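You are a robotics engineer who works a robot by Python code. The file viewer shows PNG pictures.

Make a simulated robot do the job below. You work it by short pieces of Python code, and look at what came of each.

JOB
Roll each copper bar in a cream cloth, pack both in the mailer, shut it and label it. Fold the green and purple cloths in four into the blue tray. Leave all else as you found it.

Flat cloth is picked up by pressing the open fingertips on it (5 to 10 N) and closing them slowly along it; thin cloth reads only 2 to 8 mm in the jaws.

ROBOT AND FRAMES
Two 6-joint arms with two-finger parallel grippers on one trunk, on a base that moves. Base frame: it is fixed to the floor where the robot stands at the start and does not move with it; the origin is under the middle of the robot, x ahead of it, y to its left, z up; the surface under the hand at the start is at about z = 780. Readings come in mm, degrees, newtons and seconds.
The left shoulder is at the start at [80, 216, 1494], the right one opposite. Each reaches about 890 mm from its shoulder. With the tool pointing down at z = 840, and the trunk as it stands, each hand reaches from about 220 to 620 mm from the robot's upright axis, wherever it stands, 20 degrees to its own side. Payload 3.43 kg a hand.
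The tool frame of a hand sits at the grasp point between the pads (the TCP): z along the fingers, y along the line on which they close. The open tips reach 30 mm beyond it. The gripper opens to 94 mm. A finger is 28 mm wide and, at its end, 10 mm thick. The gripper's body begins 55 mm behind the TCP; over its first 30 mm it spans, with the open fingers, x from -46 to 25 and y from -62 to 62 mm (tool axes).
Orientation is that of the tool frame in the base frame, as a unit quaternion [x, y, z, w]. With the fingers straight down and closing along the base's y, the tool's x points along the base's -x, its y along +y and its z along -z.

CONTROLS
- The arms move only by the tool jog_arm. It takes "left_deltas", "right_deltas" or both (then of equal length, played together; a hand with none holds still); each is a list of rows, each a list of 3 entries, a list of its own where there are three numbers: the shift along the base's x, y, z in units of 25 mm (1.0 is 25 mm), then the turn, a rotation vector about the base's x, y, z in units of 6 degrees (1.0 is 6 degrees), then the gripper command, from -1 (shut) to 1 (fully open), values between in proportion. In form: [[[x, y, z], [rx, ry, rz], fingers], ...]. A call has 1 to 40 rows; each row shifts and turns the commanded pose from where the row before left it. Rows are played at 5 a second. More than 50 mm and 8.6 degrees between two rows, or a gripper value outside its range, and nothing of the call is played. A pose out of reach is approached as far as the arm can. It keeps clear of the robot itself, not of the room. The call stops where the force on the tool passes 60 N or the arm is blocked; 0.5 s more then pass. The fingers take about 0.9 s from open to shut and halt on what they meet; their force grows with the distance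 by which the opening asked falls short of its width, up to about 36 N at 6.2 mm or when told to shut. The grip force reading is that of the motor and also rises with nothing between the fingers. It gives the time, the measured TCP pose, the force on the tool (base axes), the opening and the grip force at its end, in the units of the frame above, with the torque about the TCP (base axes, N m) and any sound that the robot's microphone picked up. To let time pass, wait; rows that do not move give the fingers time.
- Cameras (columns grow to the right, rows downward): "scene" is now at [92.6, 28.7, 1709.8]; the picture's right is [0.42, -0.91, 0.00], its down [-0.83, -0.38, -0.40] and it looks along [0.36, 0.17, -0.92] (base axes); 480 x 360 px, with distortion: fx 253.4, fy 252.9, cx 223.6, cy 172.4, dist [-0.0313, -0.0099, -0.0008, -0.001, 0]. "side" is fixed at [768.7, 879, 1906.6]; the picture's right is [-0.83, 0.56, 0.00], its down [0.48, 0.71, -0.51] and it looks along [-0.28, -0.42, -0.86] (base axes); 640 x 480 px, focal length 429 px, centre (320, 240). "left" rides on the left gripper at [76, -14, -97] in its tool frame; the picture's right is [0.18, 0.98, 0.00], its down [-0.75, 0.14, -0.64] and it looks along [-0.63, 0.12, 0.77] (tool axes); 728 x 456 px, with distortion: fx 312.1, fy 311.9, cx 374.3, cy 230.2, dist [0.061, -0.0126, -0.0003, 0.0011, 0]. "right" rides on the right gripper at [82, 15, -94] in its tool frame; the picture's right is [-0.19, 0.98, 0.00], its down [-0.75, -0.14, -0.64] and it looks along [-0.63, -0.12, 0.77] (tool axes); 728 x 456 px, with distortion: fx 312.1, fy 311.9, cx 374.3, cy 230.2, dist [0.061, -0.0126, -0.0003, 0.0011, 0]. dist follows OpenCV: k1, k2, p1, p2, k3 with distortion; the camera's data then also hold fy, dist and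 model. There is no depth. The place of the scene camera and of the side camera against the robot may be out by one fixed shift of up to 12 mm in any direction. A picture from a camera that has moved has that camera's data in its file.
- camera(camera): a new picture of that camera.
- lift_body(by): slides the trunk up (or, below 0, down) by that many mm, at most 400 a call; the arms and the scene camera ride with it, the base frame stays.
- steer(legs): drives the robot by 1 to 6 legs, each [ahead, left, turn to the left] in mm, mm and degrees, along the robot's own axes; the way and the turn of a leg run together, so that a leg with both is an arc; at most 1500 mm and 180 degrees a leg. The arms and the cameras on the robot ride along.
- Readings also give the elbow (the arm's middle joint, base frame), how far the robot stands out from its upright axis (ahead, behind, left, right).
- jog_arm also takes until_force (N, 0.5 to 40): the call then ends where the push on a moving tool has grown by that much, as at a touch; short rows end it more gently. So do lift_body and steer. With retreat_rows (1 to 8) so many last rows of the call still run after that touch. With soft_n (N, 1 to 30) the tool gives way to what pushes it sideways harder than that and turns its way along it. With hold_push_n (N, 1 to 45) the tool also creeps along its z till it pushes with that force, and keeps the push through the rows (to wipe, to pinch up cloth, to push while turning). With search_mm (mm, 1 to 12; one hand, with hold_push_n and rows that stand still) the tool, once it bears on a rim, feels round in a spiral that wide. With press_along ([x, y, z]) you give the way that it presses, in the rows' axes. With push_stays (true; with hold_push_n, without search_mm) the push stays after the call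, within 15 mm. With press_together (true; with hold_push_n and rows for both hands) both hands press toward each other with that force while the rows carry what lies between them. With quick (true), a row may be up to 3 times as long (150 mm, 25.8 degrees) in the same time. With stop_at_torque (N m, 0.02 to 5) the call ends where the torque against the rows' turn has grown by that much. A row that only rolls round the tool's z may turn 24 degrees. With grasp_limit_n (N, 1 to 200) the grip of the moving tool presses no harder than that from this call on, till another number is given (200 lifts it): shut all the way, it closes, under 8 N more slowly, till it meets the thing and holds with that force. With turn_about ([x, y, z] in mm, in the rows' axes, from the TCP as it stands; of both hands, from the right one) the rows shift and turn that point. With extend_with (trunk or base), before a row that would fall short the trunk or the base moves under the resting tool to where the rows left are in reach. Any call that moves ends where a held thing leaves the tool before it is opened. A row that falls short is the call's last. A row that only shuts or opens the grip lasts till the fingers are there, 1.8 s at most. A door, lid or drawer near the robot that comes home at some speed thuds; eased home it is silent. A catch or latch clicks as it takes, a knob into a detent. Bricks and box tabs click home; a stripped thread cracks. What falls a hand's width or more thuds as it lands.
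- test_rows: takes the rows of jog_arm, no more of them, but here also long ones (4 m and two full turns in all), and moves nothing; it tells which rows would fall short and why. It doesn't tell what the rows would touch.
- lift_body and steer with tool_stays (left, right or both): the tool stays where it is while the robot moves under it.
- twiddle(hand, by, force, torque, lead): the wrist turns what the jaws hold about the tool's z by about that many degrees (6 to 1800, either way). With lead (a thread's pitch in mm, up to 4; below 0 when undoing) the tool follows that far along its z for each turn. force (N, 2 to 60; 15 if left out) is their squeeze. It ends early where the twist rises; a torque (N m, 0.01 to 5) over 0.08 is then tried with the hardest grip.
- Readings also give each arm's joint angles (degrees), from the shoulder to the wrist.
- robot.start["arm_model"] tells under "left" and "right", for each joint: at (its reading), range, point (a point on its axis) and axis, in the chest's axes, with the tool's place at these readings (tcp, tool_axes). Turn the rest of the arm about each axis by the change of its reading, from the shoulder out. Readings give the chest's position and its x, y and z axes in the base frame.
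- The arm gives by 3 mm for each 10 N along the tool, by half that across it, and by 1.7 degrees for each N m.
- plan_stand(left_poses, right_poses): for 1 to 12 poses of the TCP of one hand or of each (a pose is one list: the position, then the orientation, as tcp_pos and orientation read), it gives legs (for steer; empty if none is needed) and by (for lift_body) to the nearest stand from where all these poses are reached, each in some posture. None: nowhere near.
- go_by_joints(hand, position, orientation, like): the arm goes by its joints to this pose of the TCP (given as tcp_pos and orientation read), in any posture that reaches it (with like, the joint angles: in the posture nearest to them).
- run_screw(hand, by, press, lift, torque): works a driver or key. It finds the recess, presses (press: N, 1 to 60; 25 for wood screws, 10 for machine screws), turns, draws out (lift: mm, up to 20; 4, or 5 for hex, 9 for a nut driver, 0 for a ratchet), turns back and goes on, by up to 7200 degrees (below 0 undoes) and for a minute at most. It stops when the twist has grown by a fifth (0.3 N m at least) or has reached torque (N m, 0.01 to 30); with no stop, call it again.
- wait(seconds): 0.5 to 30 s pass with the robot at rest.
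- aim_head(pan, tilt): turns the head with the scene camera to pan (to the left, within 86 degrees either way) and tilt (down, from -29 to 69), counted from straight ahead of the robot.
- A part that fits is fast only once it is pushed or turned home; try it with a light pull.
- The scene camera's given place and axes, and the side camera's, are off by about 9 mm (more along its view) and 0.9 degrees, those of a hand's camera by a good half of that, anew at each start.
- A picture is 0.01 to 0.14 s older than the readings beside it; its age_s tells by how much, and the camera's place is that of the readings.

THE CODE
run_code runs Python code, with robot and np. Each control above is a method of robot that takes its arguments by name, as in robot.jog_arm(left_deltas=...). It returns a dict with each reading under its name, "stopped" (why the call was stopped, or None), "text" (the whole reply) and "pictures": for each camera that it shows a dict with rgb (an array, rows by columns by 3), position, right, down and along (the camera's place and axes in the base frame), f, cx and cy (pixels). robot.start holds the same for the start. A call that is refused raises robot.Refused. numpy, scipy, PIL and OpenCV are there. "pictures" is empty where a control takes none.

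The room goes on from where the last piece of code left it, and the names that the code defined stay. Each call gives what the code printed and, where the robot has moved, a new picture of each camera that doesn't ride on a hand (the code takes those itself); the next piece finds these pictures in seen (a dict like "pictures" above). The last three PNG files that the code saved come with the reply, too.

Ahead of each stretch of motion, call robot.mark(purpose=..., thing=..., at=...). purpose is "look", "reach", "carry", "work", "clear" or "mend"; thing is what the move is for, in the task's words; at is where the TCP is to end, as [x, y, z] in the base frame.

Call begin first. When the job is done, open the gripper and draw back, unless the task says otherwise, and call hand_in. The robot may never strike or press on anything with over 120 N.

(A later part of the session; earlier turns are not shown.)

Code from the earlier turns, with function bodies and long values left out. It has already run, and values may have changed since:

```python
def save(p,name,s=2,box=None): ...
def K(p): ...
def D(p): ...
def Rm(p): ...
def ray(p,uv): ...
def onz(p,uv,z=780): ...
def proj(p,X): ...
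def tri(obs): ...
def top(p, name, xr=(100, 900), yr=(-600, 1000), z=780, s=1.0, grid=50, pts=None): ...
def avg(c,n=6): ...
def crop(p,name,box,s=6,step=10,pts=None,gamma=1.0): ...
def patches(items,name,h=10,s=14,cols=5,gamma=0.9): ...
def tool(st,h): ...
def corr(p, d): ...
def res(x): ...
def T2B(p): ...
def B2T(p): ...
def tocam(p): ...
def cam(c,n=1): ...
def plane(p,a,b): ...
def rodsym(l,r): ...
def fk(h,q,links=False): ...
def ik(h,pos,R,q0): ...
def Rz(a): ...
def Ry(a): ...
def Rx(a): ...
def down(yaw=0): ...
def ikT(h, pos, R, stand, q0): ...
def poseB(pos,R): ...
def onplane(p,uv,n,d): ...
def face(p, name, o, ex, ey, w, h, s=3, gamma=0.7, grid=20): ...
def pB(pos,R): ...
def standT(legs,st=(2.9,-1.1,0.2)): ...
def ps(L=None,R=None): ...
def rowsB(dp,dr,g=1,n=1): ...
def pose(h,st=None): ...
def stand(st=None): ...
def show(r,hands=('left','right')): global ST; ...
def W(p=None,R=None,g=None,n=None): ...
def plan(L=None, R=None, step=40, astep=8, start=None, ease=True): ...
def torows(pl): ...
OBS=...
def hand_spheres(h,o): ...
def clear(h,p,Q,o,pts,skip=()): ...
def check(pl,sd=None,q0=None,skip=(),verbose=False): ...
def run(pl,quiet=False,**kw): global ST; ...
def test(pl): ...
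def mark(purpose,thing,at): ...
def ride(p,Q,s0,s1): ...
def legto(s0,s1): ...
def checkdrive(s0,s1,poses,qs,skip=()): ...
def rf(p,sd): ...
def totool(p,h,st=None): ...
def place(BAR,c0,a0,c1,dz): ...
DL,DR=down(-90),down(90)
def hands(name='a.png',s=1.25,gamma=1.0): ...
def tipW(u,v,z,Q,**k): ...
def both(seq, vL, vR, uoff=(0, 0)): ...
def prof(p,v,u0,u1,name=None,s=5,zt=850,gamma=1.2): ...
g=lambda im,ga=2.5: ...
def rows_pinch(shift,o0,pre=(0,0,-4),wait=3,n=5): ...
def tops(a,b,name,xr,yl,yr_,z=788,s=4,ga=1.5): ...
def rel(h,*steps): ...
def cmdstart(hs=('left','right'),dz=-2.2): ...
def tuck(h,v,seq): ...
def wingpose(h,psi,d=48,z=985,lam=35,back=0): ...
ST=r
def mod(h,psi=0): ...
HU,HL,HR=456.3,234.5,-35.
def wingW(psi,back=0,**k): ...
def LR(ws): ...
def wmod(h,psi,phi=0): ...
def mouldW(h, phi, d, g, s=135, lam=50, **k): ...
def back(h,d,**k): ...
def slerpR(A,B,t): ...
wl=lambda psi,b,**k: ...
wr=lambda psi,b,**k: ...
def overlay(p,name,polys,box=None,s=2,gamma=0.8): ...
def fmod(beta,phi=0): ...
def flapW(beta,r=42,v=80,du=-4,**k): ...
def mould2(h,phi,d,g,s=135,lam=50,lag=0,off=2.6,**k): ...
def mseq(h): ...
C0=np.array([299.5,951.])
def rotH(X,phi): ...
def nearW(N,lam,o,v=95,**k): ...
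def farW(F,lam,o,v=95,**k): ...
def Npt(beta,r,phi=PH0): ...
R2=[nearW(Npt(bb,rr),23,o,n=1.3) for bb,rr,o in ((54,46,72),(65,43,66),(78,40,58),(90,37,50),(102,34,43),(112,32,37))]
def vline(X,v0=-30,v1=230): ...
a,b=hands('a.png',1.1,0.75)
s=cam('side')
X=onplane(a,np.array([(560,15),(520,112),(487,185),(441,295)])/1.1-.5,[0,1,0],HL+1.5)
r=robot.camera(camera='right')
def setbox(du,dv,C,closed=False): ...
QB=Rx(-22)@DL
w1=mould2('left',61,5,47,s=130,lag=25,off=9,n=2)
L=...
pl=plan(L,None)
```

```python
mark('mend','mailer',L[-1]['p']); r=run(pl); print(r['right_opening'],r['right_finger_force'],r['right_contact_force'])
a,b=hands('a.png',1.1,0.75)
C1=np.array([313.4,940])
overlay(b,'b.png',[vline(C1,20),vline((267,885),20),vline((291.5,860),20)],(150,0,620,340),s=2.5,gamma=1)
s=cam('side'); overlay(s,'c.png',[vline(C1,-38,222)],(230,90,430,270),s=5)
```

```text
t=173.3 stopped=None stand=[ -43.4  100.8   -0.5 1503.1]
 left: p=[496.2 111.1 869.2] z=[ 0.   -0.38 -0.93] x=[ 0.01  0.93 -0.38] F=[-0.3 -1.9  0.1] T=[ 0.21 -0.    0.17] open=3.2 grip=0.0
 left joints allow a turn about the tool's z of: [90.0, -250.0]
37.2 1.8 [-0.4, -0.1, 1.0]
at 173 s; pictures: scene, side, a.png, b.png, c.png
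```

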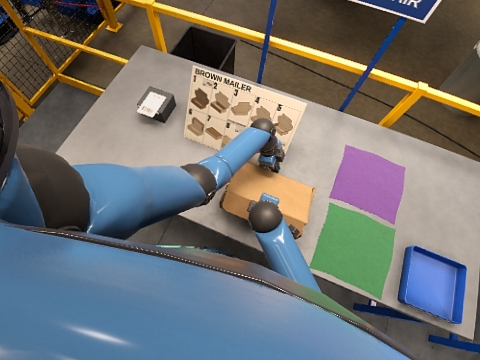

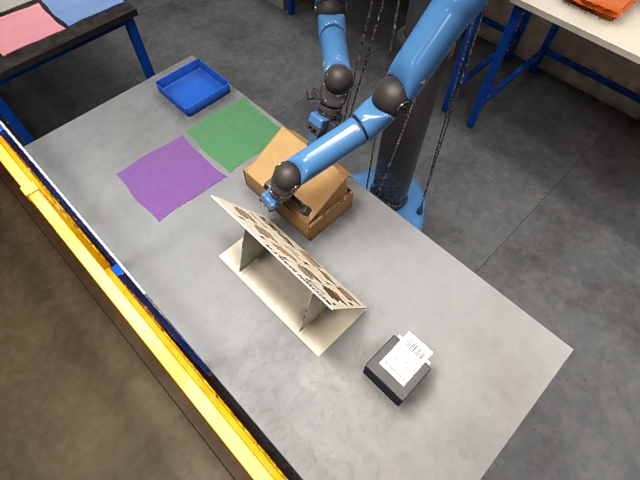

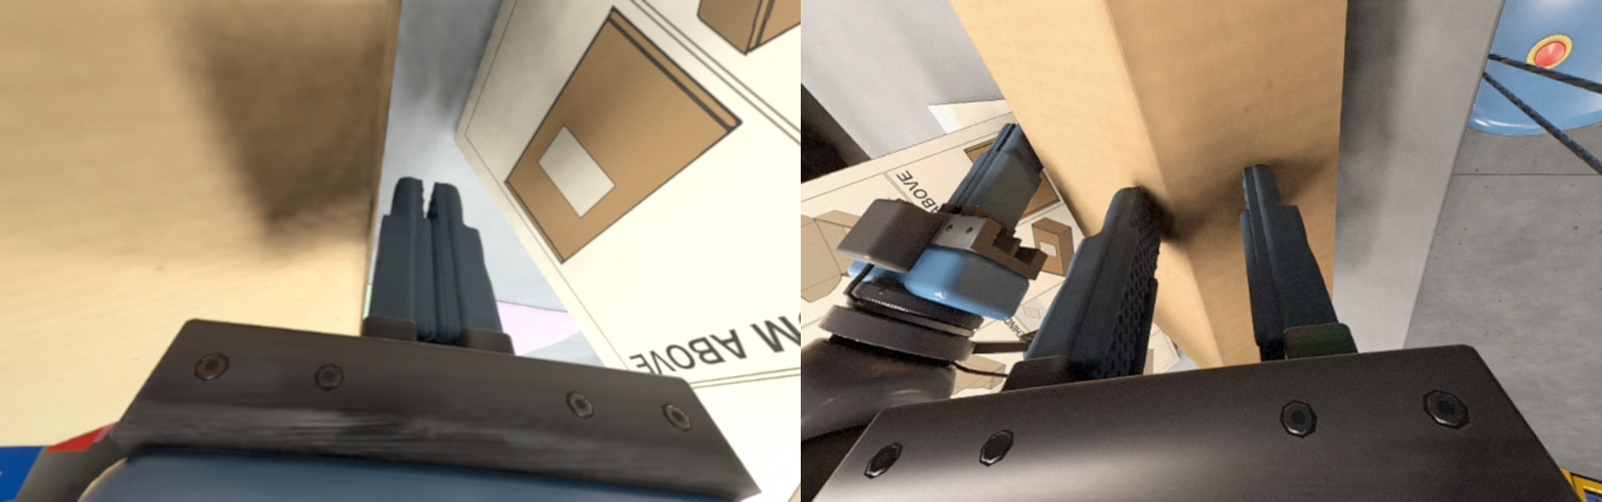

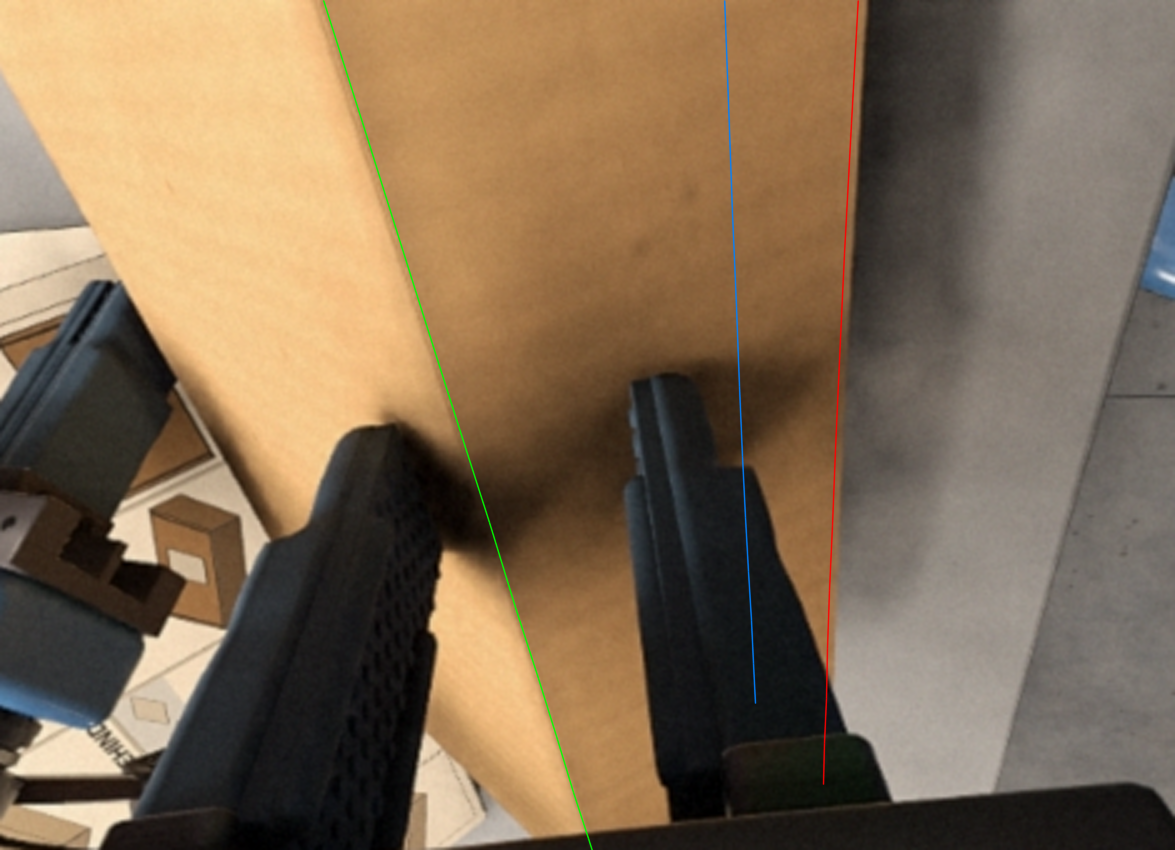

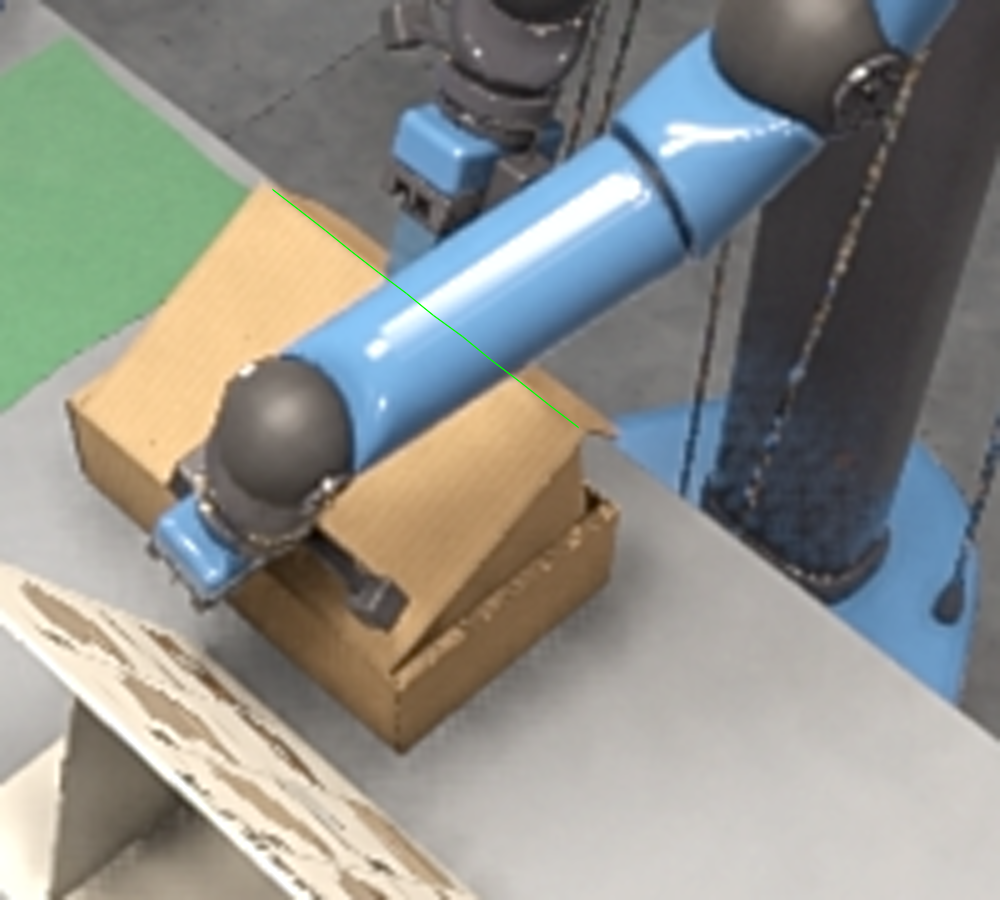

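```python
e=onz(a,np.array([(400,5),(383,170),(364,310)])/1.1-.5,857); print(e.round(1))
pL,QL=pose('left'); ub=float(e[1,0])
tgt=ub-19+11.5
L=[W((pL[0]-6,pL[1],pL[2]),QB,n=1),W((tgt,pL[1]+3,pL[2]),QB,n=5)]
R=[W(n=1),nearW((294.2,920.5),19,37,v=95)]
pl=plan(L,R); q=check(pl,skip=list(OBS)); print(tgt)
if 455<tgt<475:
    mark('mend','mailer',L[-1]['p']); r=run(pl)
    a,b=hands('a.png',1.1,0.75)
    overlay(b,'b.png',[vline(C0,20),vline(Npt(112,72),20),vline((272.5,860),20)],(150,0,620,340),s=2.5,gamma=1)
    s=cam('side'); overlay(s,'c.png',[vline(C0,-38,222)],(230,90,430,270),s=5)
```

```text
[[477.3 182.1 857. ]
 [477.9 138.7 857. ]
 [477.2   8.6 857. ]]
rows 8 clear {'left': (130, 'table', 'hand', 0), 'right': (206, 'table', 'hand', 0)} ik err {'left': 0, 'right': 0} jump {'left': 2, 'right': 1} hands apart (71, 8) q end {'left': [-16.0, 19.0, 0.0, 58.0, 22.0, -71.0, -80.0], 'right': [-47.0, -10.0, 0.0, 109.0, -14.0, -85.0, -44.0]}
470.4194385342079
t=175.2 stopped=None stand=[ -42.5  100.7   -0.5 1503.1]
 left: p=[476.  113.6 871.9] z=[ 0.01 -0.38 -0.93] x=[-0.    0.93 -0.38] F=[11.7 -4.   0.7] T=[0.23 0.21 0.05] open=2.0 grip=0.0
 right: p=[301.   94.7 954.5] z=[ 0.32 -0.   -0.95] x=[ 0. -1.  0.] F=[-2.3 -0.2  1.8] T=[-0.04  0.24  0.09] open=37.8 grip=3.0
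 left joints allow a turn about the tool's z of: [90.0, -250.0]
 right joints allow a turn about the tool's z of: [210.0, -120.0]
at 177 s; pictures: scene, side, a.png, b.png, c.png
```

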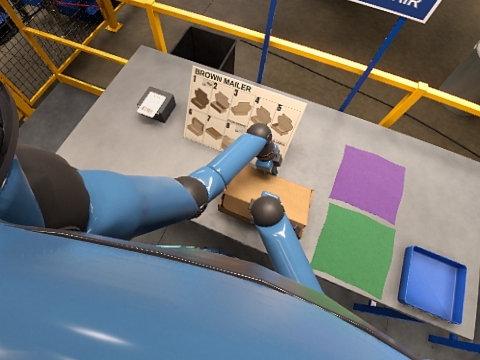

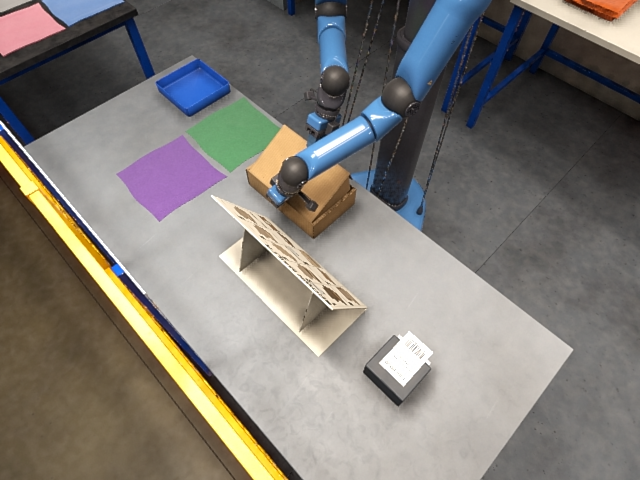

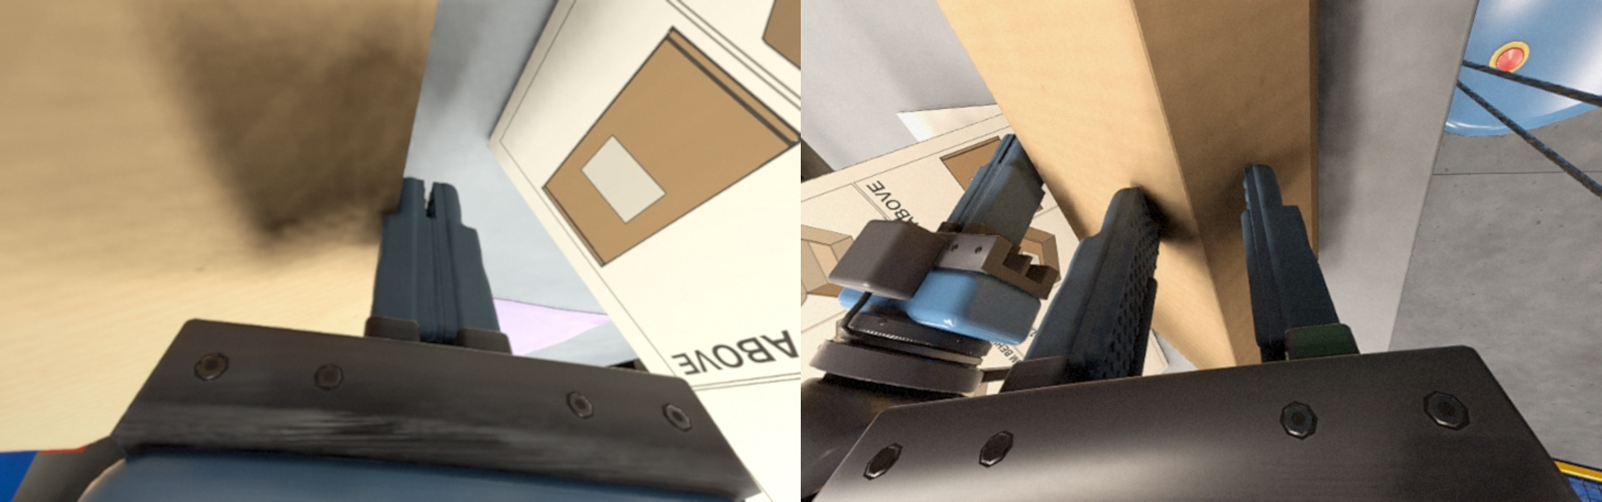

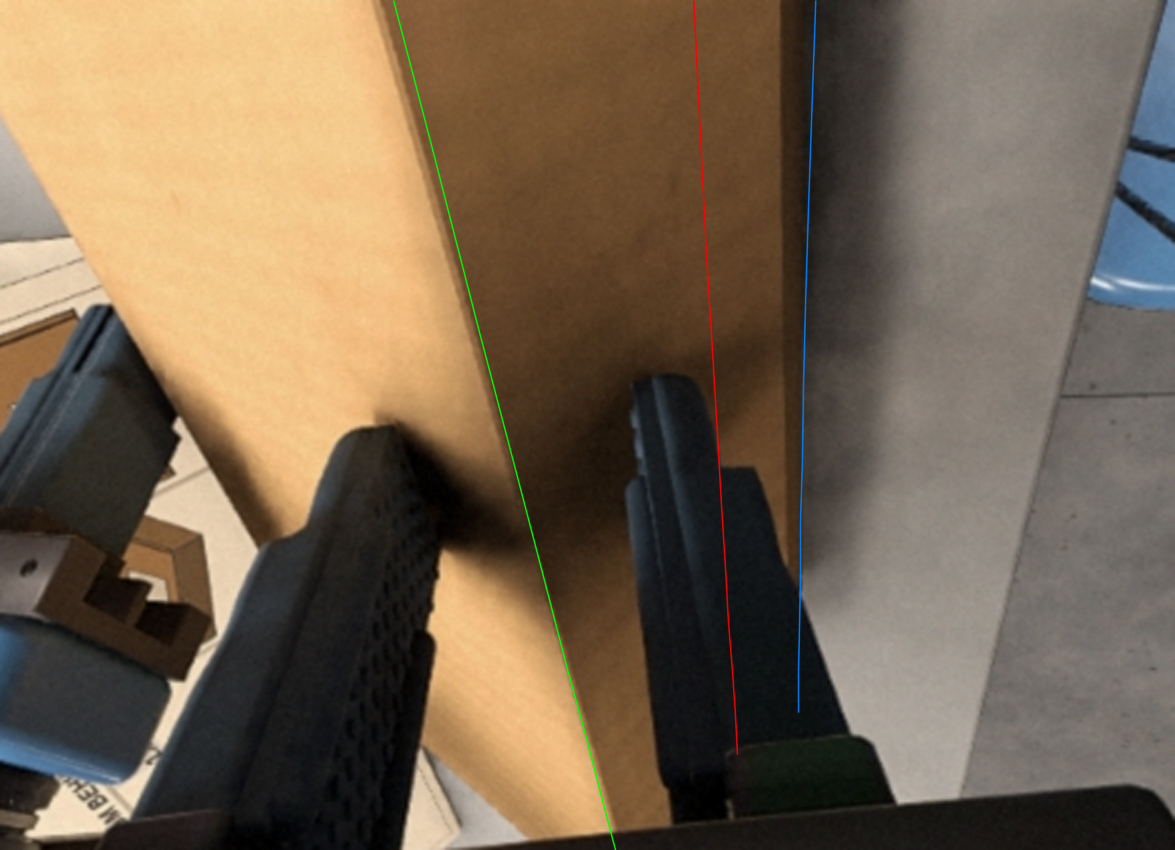

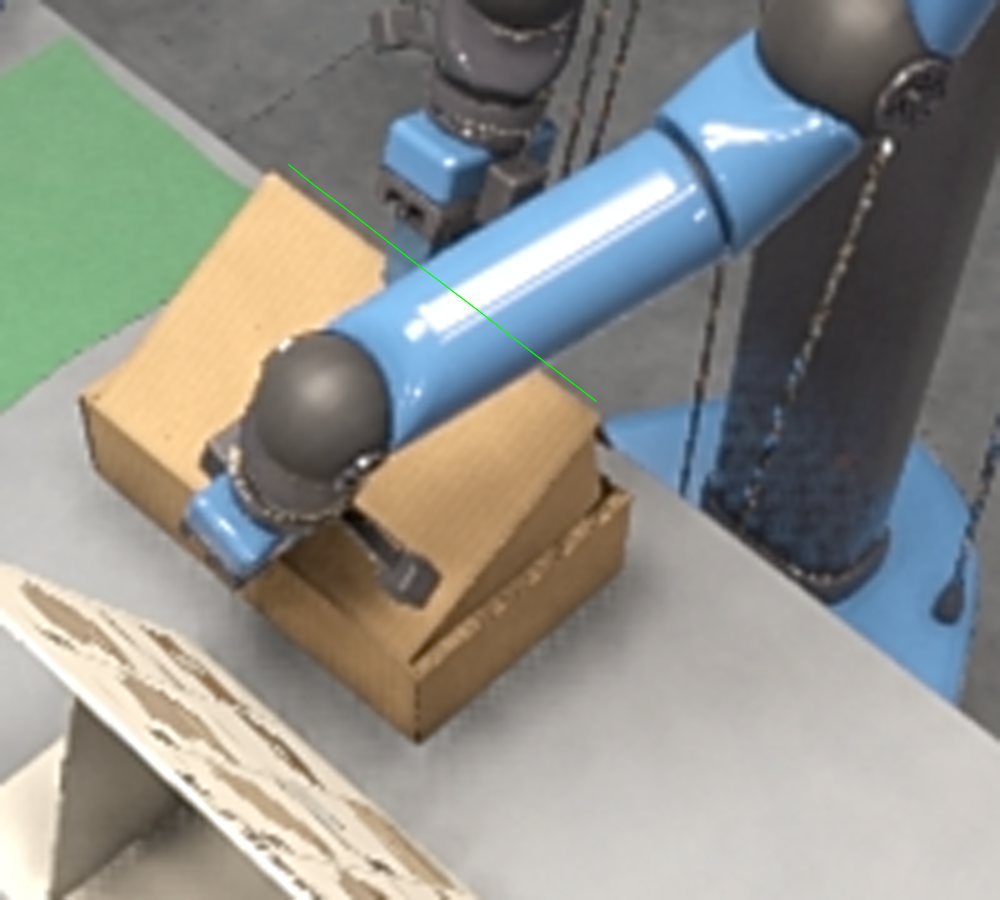

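```python
e=onz(a,np.array([(438,5),(420,90),(404,175)])/1.1-.5,857); print('back edge',e.round(1))
print('cam',np.round(b['position'],1))
def uzray(p,uv):
    d=ray(p,uv)[0]; return np.degrees(np.arctan2(d[0],-d[2]))
f=lambda x,y:(x/2.5+150-.5,y/2.5-.5)
o=np.array(b['position'])
for nm,uvs in (('crease lid',[(375,5),(440,220),(520,530)]),('crease flap',[(388,5),(452,220)]),('tip',[(781,5),(782,300),(786,520)]),('dark edge',[(812,5),(806,300),(802,520)]),('hinge',[(5,150),(110,305),(160,390)])):
    an=[uzray(b,f(*uv)) for uv in uvs]; print(nm,np.round(an,2),'u at z 948/880/860/781:',[round(o[0]+(o[2]-z)*np.tan(np.radians(np.mean(an))),1) for z in (948,880,860,781)])
crop(b,'a.png',(420,0,520,260),s=5,gamma=.6)
for uv,z in (((418,742),781),((99,468),781),((630,570),781),((414,668),860),((83,402),860),((630,497),860)):
    print(onz(s,np.array(uv)/5+[230,90]-.5,z))
sc=cam('scene'); crop(sc,'b.png',(205,150,325,255),s=8,step=0)
crop(s,'c.png',(320,150,380,220),s=12,step=0,gamma=.8)
```

```text
back edge [[463.3 184.7 857. ]
 [463.3 167.1 857. ]
 [464.  137.6 857. ]]
cam [ 257.    24.6 1027.7]
crease lid [30.04 29.65 29.96] u at z 948/880/860/781: [np.float64(302.8), np.float64(341.9), np.float64(353.4), np.float64(398.8)]
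crease flap [29.32 28.87] u at z 948/880/860/781: [np.float64(301.4), np.float64(339.2), np.float64(350.3), np.float64(394.3)]
tip [7.1  6.87 6.48] u at z 948/880/860/781: [np.float64(266.6), np.float64(274.7), np.float64(277.1), np.float64(286.5)]
dark edge [5.42 5.24 5.14] u at z 948/880/860/781: [np.float64(264.4), np.float64(270.6), np.float64(272.5), np.float64(279.8)]
hinge [51.74 51.1  51.07] u at z 948/880/860/781: [np.float64(356.5), np.float64(441.4), np.float64(466.4), np.float64(565.0)]
[459.37 240.1  781.  ]
[463.27 -56.35 781.  ]
[273.23 242.86 781.  ]
[459.06 236.88 860.  ]
[469.53 -48.14 860.  ]
[279.34 239.76 860.  ]
at 179 s; pictures: a.png, b.png, c.png
```

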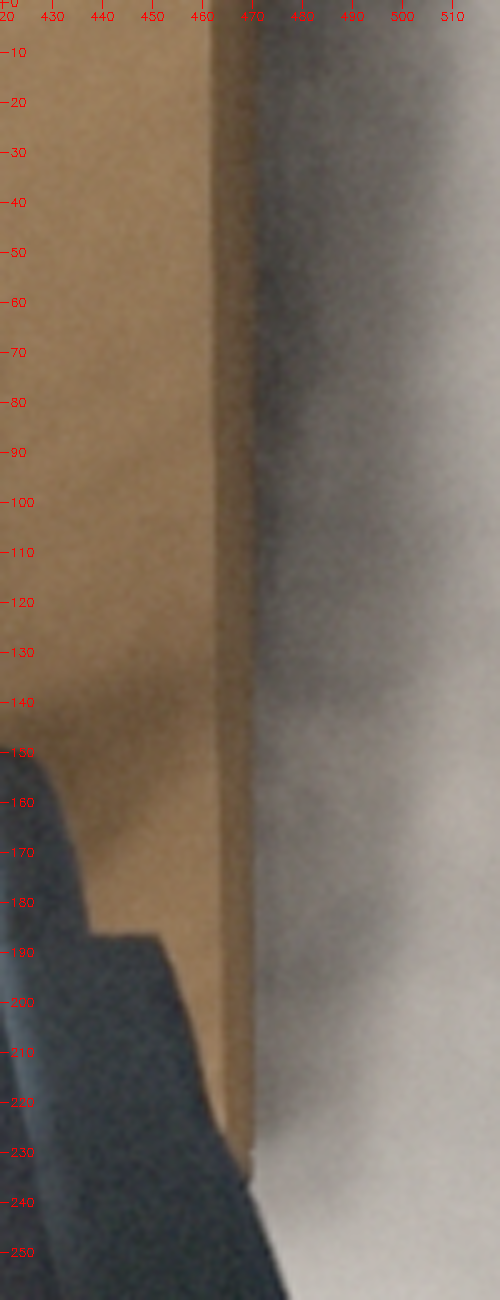

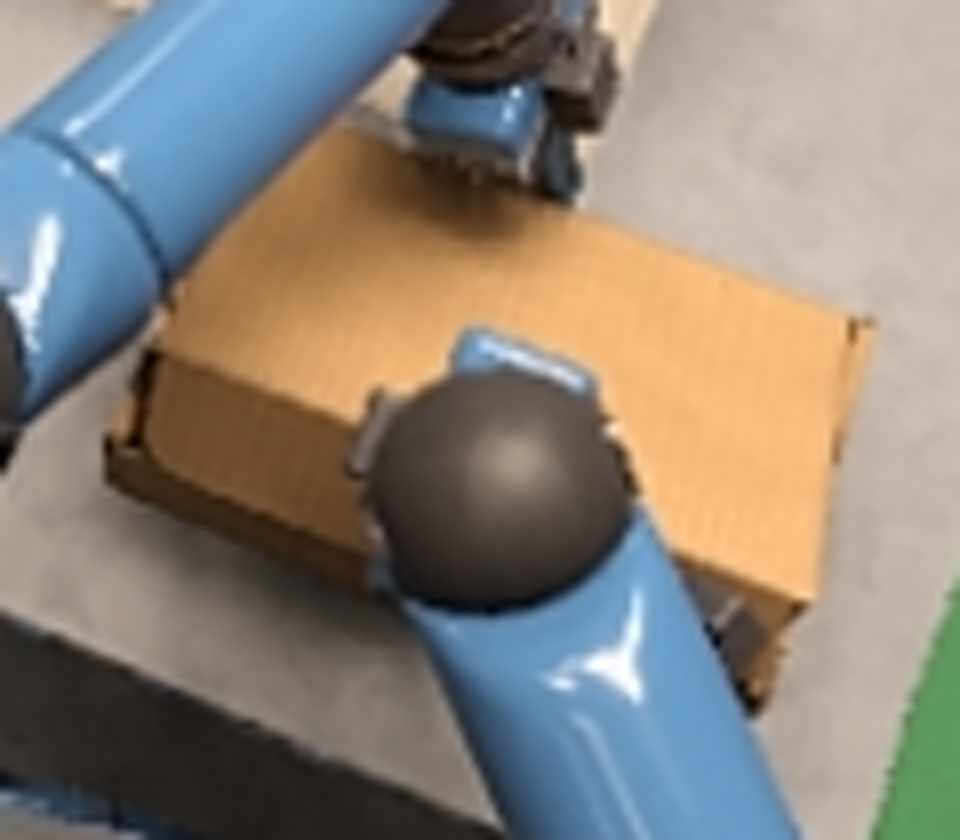

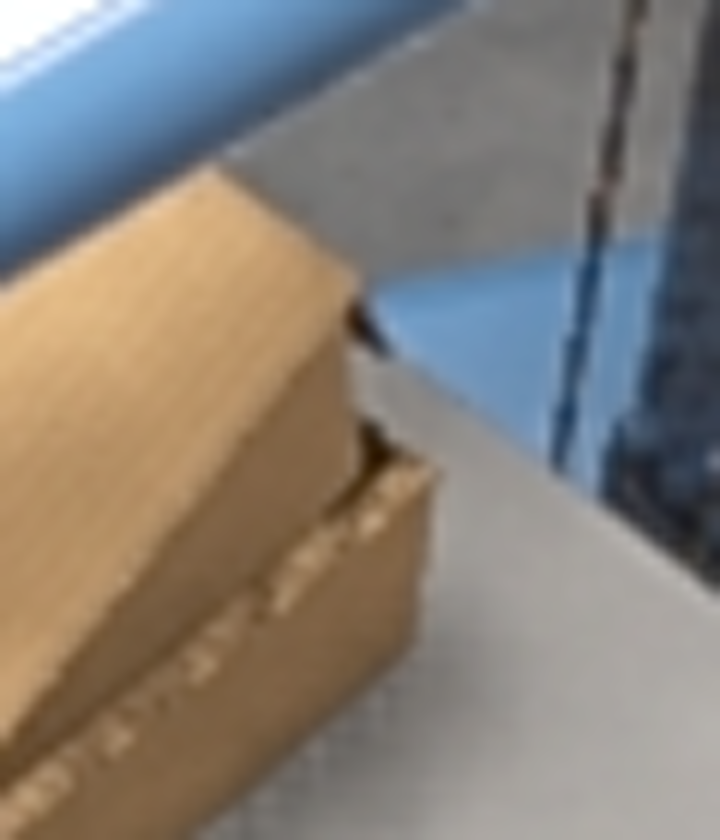

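```python
H1=np.array([463,855.])
def pinchW(phi,beta,r=29,f=29,sq=1.4,H=None,**k):
    H=H1 if H is None else H; t=np.radians(phi-.6); C=H+183.6*np.array([-np.sin(t),np.cos(t)])
    p=np.radians(phi); F=C+f*np.array([np.sin(p),-np.cos(p)]); t=np.radians(phi+beta); N=C+r*np.array([-np.sin(t),np.cos(t)])
    d=F-N; lam=np.degrees(np.arctan2(d[1],d[0])); c=(F+N)/2
    return tipW(c[0],95,c[1],Ry(-lam)@DR,g=np.linalg.norm(d)-sq,**k)
w=pinchW(62,114,n=4); print(w['p'],w['g'])
st={'right':(R[-1]['p'],R[-1]['R'],37)}
pl=plan(None,[w,W(n=2)],start=st,ease=False); mark('work','mailer',w['p']); r=run(pl); print(r['left_contact_force'],pose('left')[0])
a,b=hands('a.png',1.1,0.75)
crop(b,'b.png',(250,0,520,300),s=3.5,step=20,gamma=.6)
s=cam('side'); crop(s,'c.png',(320,150,380,220),s=12,step=0,gamma=.8)
```

```text
[299.05  95.   947.85] 30.18906403087157
t=181.0 stopped=None stand=[ -42.8  100.9   -0.5 1503.1]
 right: p=[297.2  94.9 948.7] z=[ 0.47  0.01 -0.88] x=[ 0.01 -1.   -0.01] F=[-4.7  1.7  2.2] T=[0.01 0.37 0.14] open=30.9 grip=2.9
 left_mean force: [9.95, -1.31, 0.46]
 right_mean force: [-4.94, 0.07, 2.7]
 right joints allow a turn about the tool's z of: [200.0, -130.0]
[8.5, -2.1, 0.7] [475.47 113.92 872.  ]
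at 181 s; pictures: scene, side, a.png, b.png, c.png
```

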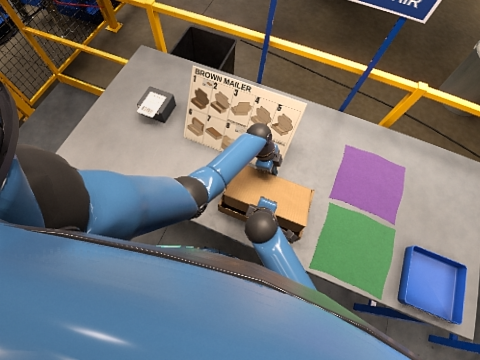

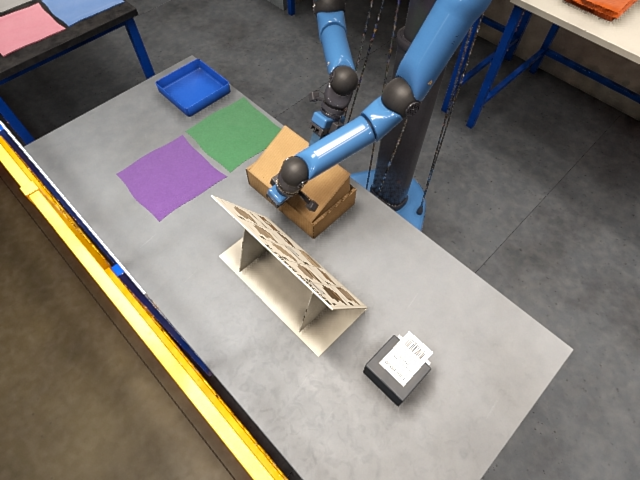

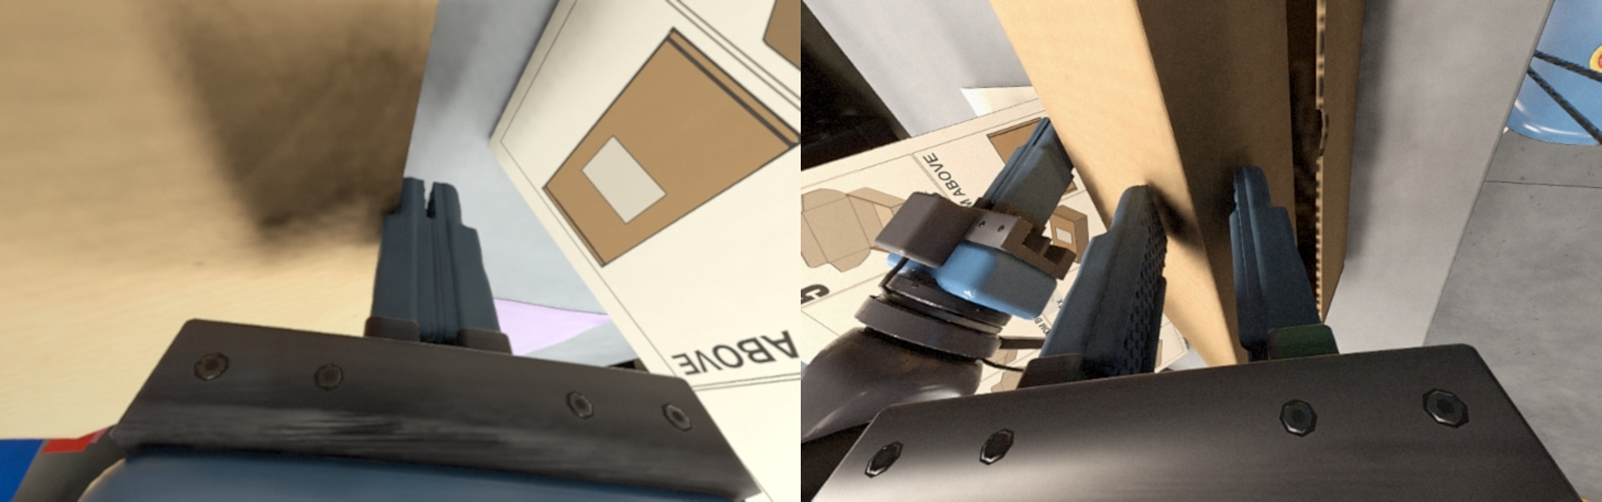

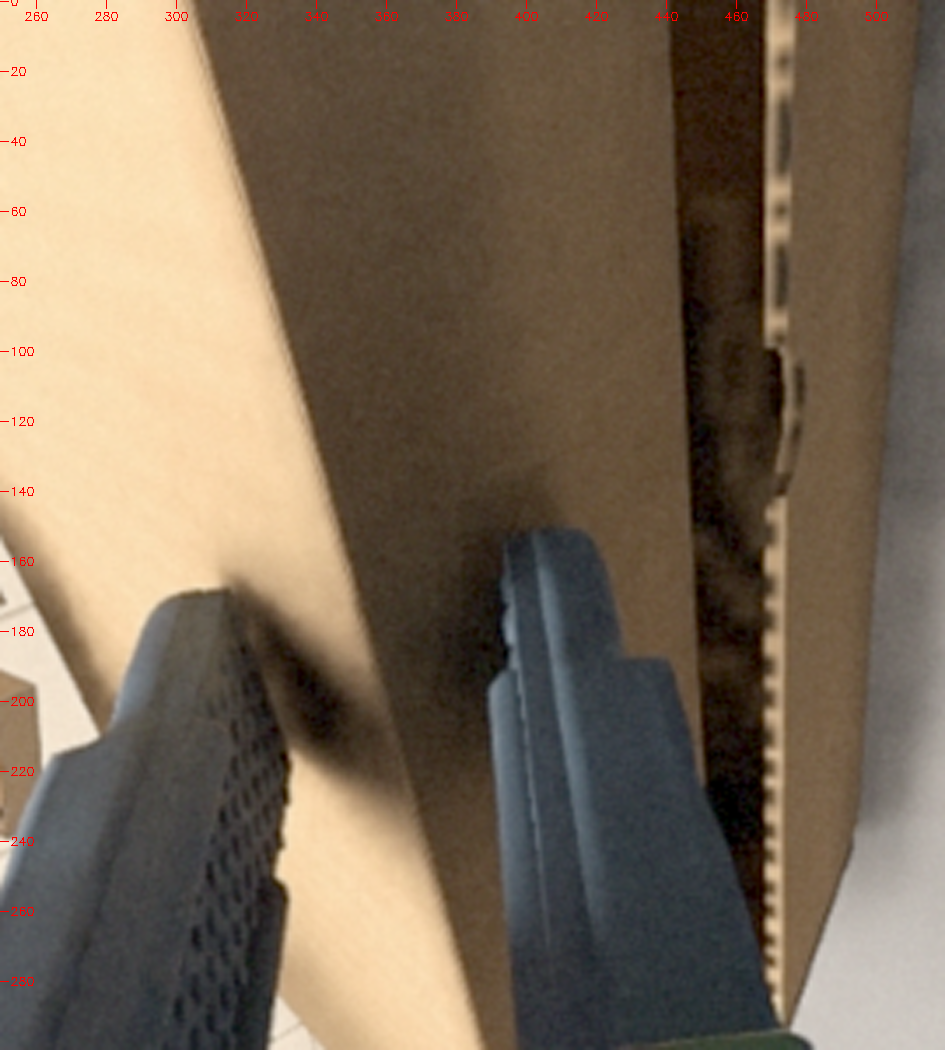

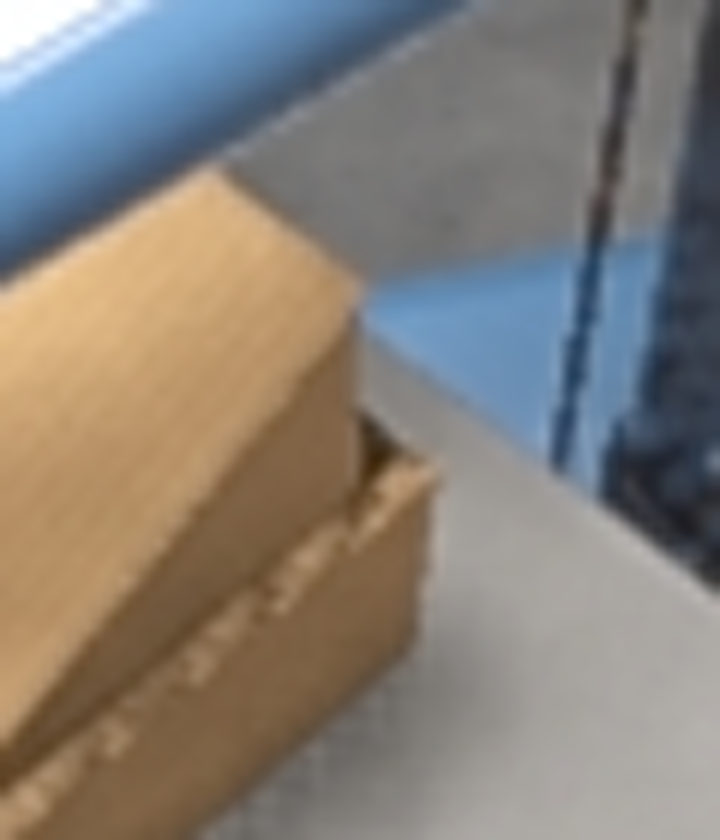

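```python
o=np.array(b['position']); print(o.round(1))
f=lambda x,y:(x/3.5+250-.5,y/3.5-.5)
AN={}
for nm,uvs in (('crease',[(195,5),(300,370),(405,750)]),('tip',[(668,5),(685,350),(703,760)]),('rim in',[(765,5),(765,250),(763,600)]),('rim out',[(795,5),(792,250),(785,600)]),('foot',[(918,5),(890,400),(855,830)])):
    an=[uzray(b,f(*uv)) for uv in uvs]; AN[nm]=np.mean(an); print(nm,np.round(an,2),[float(round(o[0]+(o[2]-z)*np.tan(np.radians(np.mean(an))),1)) for z in (943,872,860,781)])
```

```text
[ 242.3   24.  1013.4]
crease [38.65 38.24 37.85] [297.7, 353.7, 363.2, 425.4]
tip [19.47 19.09 18.69] [266.6, 291.2, 295.3, 322.7]
rim in [15.66 15.4  15.12] [261.7, 281.2, 284.5, 306.3]
rim out [14.5  14.22 13.92] [260.1, 278.1, 281.1, 301.1]
foot [9.9  9.42 9.11] [254.0, 265.9, 267.9, 281.1]
at 181 s; pictures: none, as the robot has not moved
```

```python
def Fpt(phi,f=29):
    t=np.radians(phi-.6); C=H1+183.6*np.array([-np.sin(t),np.cos(t)]); p=np.radians(phi); return C+f*np.array([np.sin(p),-np.cos(p)])
R=[pinchW(66,114,n=1.5),pinchW(70,114,n=1.3),pinchW(73.5,113,n=1.3),farW(Fpt(75),31,50,n=2),farW(Fpt(77),24,60,n=2)]
for x in R[:3]: x['g']=w['g']
pl=plan(None,R,start={'right':(w['p'],w['R'],w['g'])}); q=check(pl,skip=[k for k in OBS if k[:3]=='lid']); r=run(pl); print(r['left_contact_force'],pose('left')[0])
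a,b=hands('a.png',1.1,0.75)
s=cam('side'); crop(s,'c.png',(230,90,430,270),s=5,step=0,gamma=.8)
```

```text
rows 11 clear {'left': (-5, 'box', 'finger', 0), 'right': (17, 'box', 'finger', 6)} ik err {'left': 0, 'right': 0} jump {'left': 0, 'right': 5} hands apart (82, 0) q end {'right': [-54.0, -14.0, 0.0, 102.0, -20.0, -74.0, -33.0]}
t=184.1 stopped=None stand=[ -42.6  101.    -0.5 1503.1]
 right: p=[274.3  94.9 906.7] z=[ 0.41  0.01 -0.91] x=[ 0.01 -1.   -0.  ] F=[4.6 0.6 0.7] T=[-0.04  0.16  0.11] open=60.1 grip=0.9
 right joints allow a turn about the tool's z of: [200.0, -140.0]
[-0.1, -1.4, -1.9] [471.35 114.2  869.6 ]
at 185 s; pictures: scene, side, a.png, c.png
```

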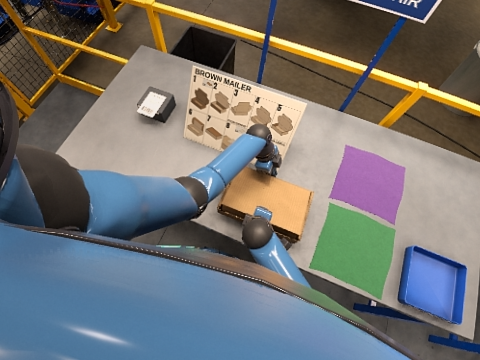

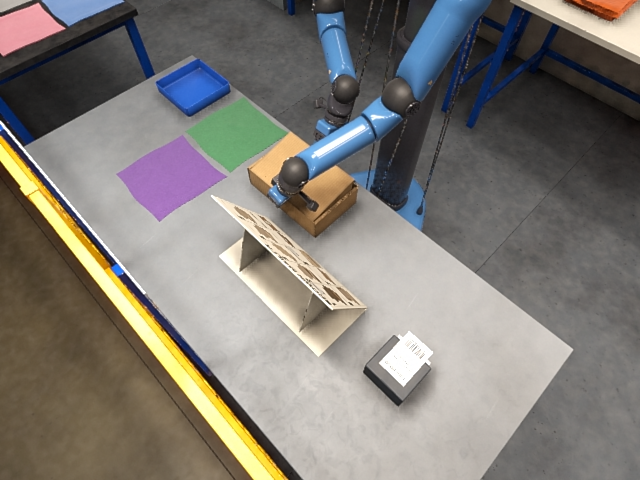

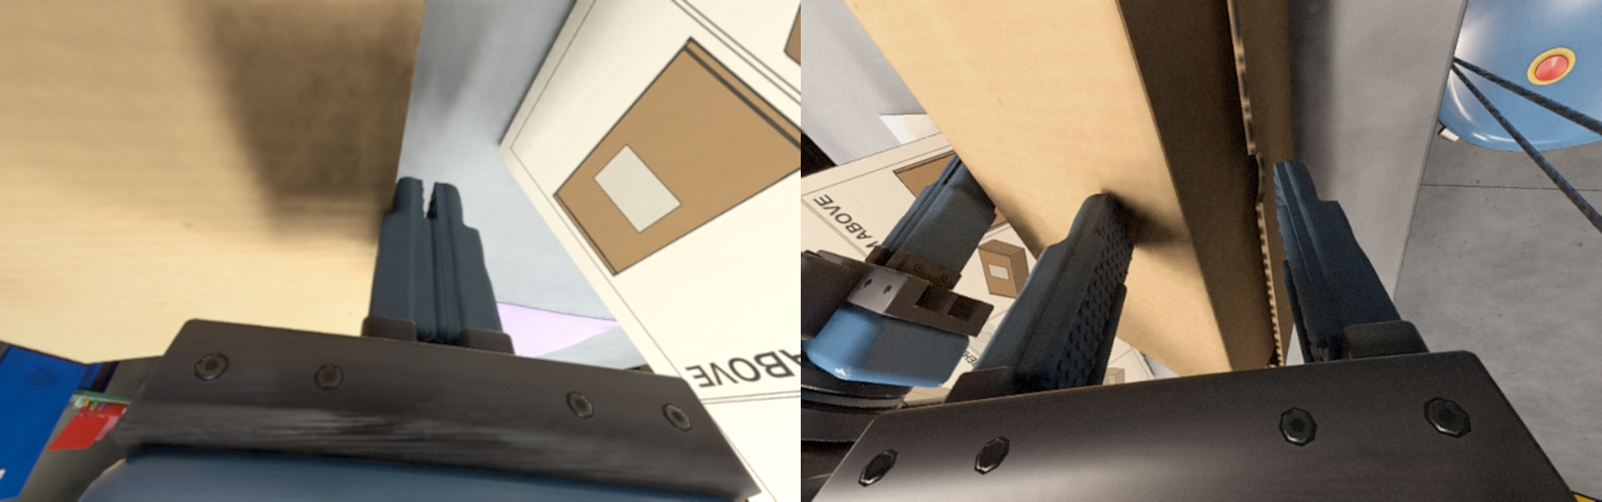

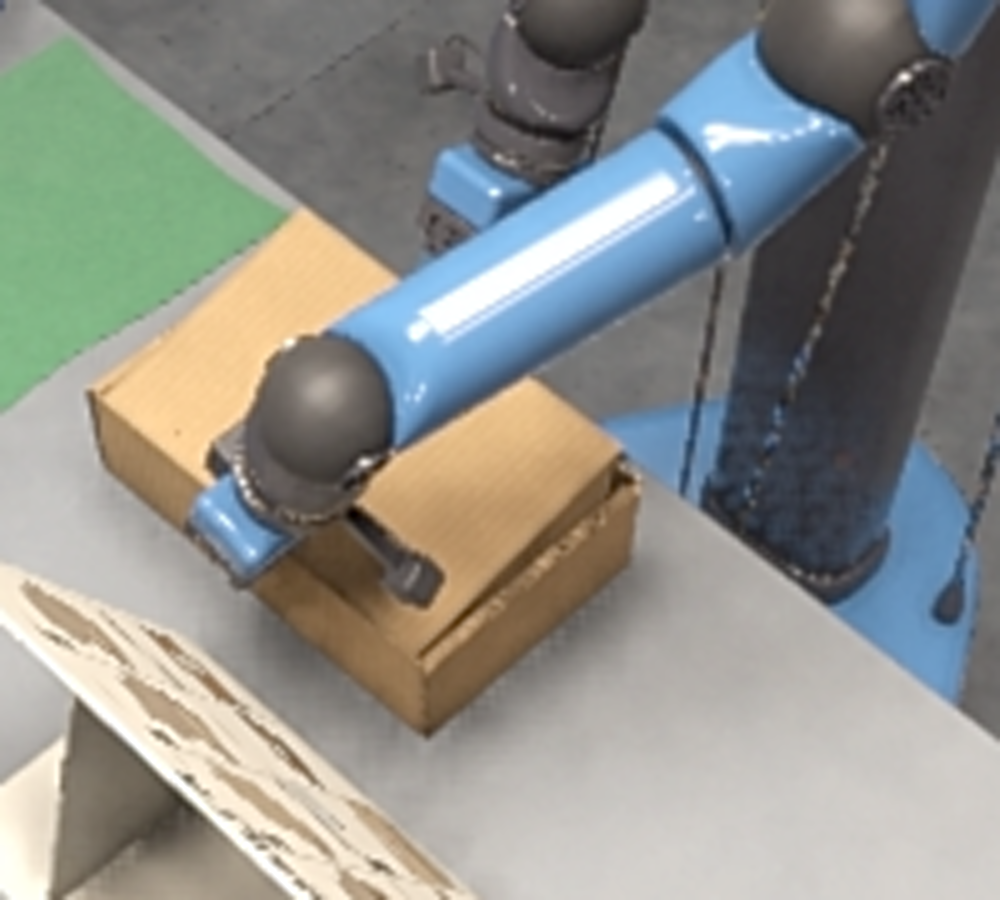

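```python
H1=np.array([459,855.])
R=[farW(Fpt(82,31),22,60,n=1.5),farW(Fpt(87,32),21,60,n=1.5),farW(Fpt(89.5,32),20,60,n=1.5)]
print(Fpt(89.5,32))
pl=plan(None,R); r=run(pl); print(r['left_contact_force'],r.get('sound'))
a,b=hands('a.png',1.1,0.75)
s=cam('side'); crop(s,'c.png',(230,90,430,270),s=5,step=0,gamma=.8)
```

```text
[307.43 858.25]
t=189.0 stopped=None stand=[ -43.   100.8   -0.5 1503.1]
 right: p=[268.2  94.7 876.7] z=[ 0.34 -0.   -0.94] x=[-0. -1.  0.] F=[ 1.2 -0.3  2. ] T=[ 0.03 -0.05  0.22] open=59.8 grip=0.0
 right joints allow a turn about the tool's z of: [200.0, -130.0]
[-2.1, -1.1, -0.9] None
at 190 s; pictures: scene, side, a.png, c.png
```

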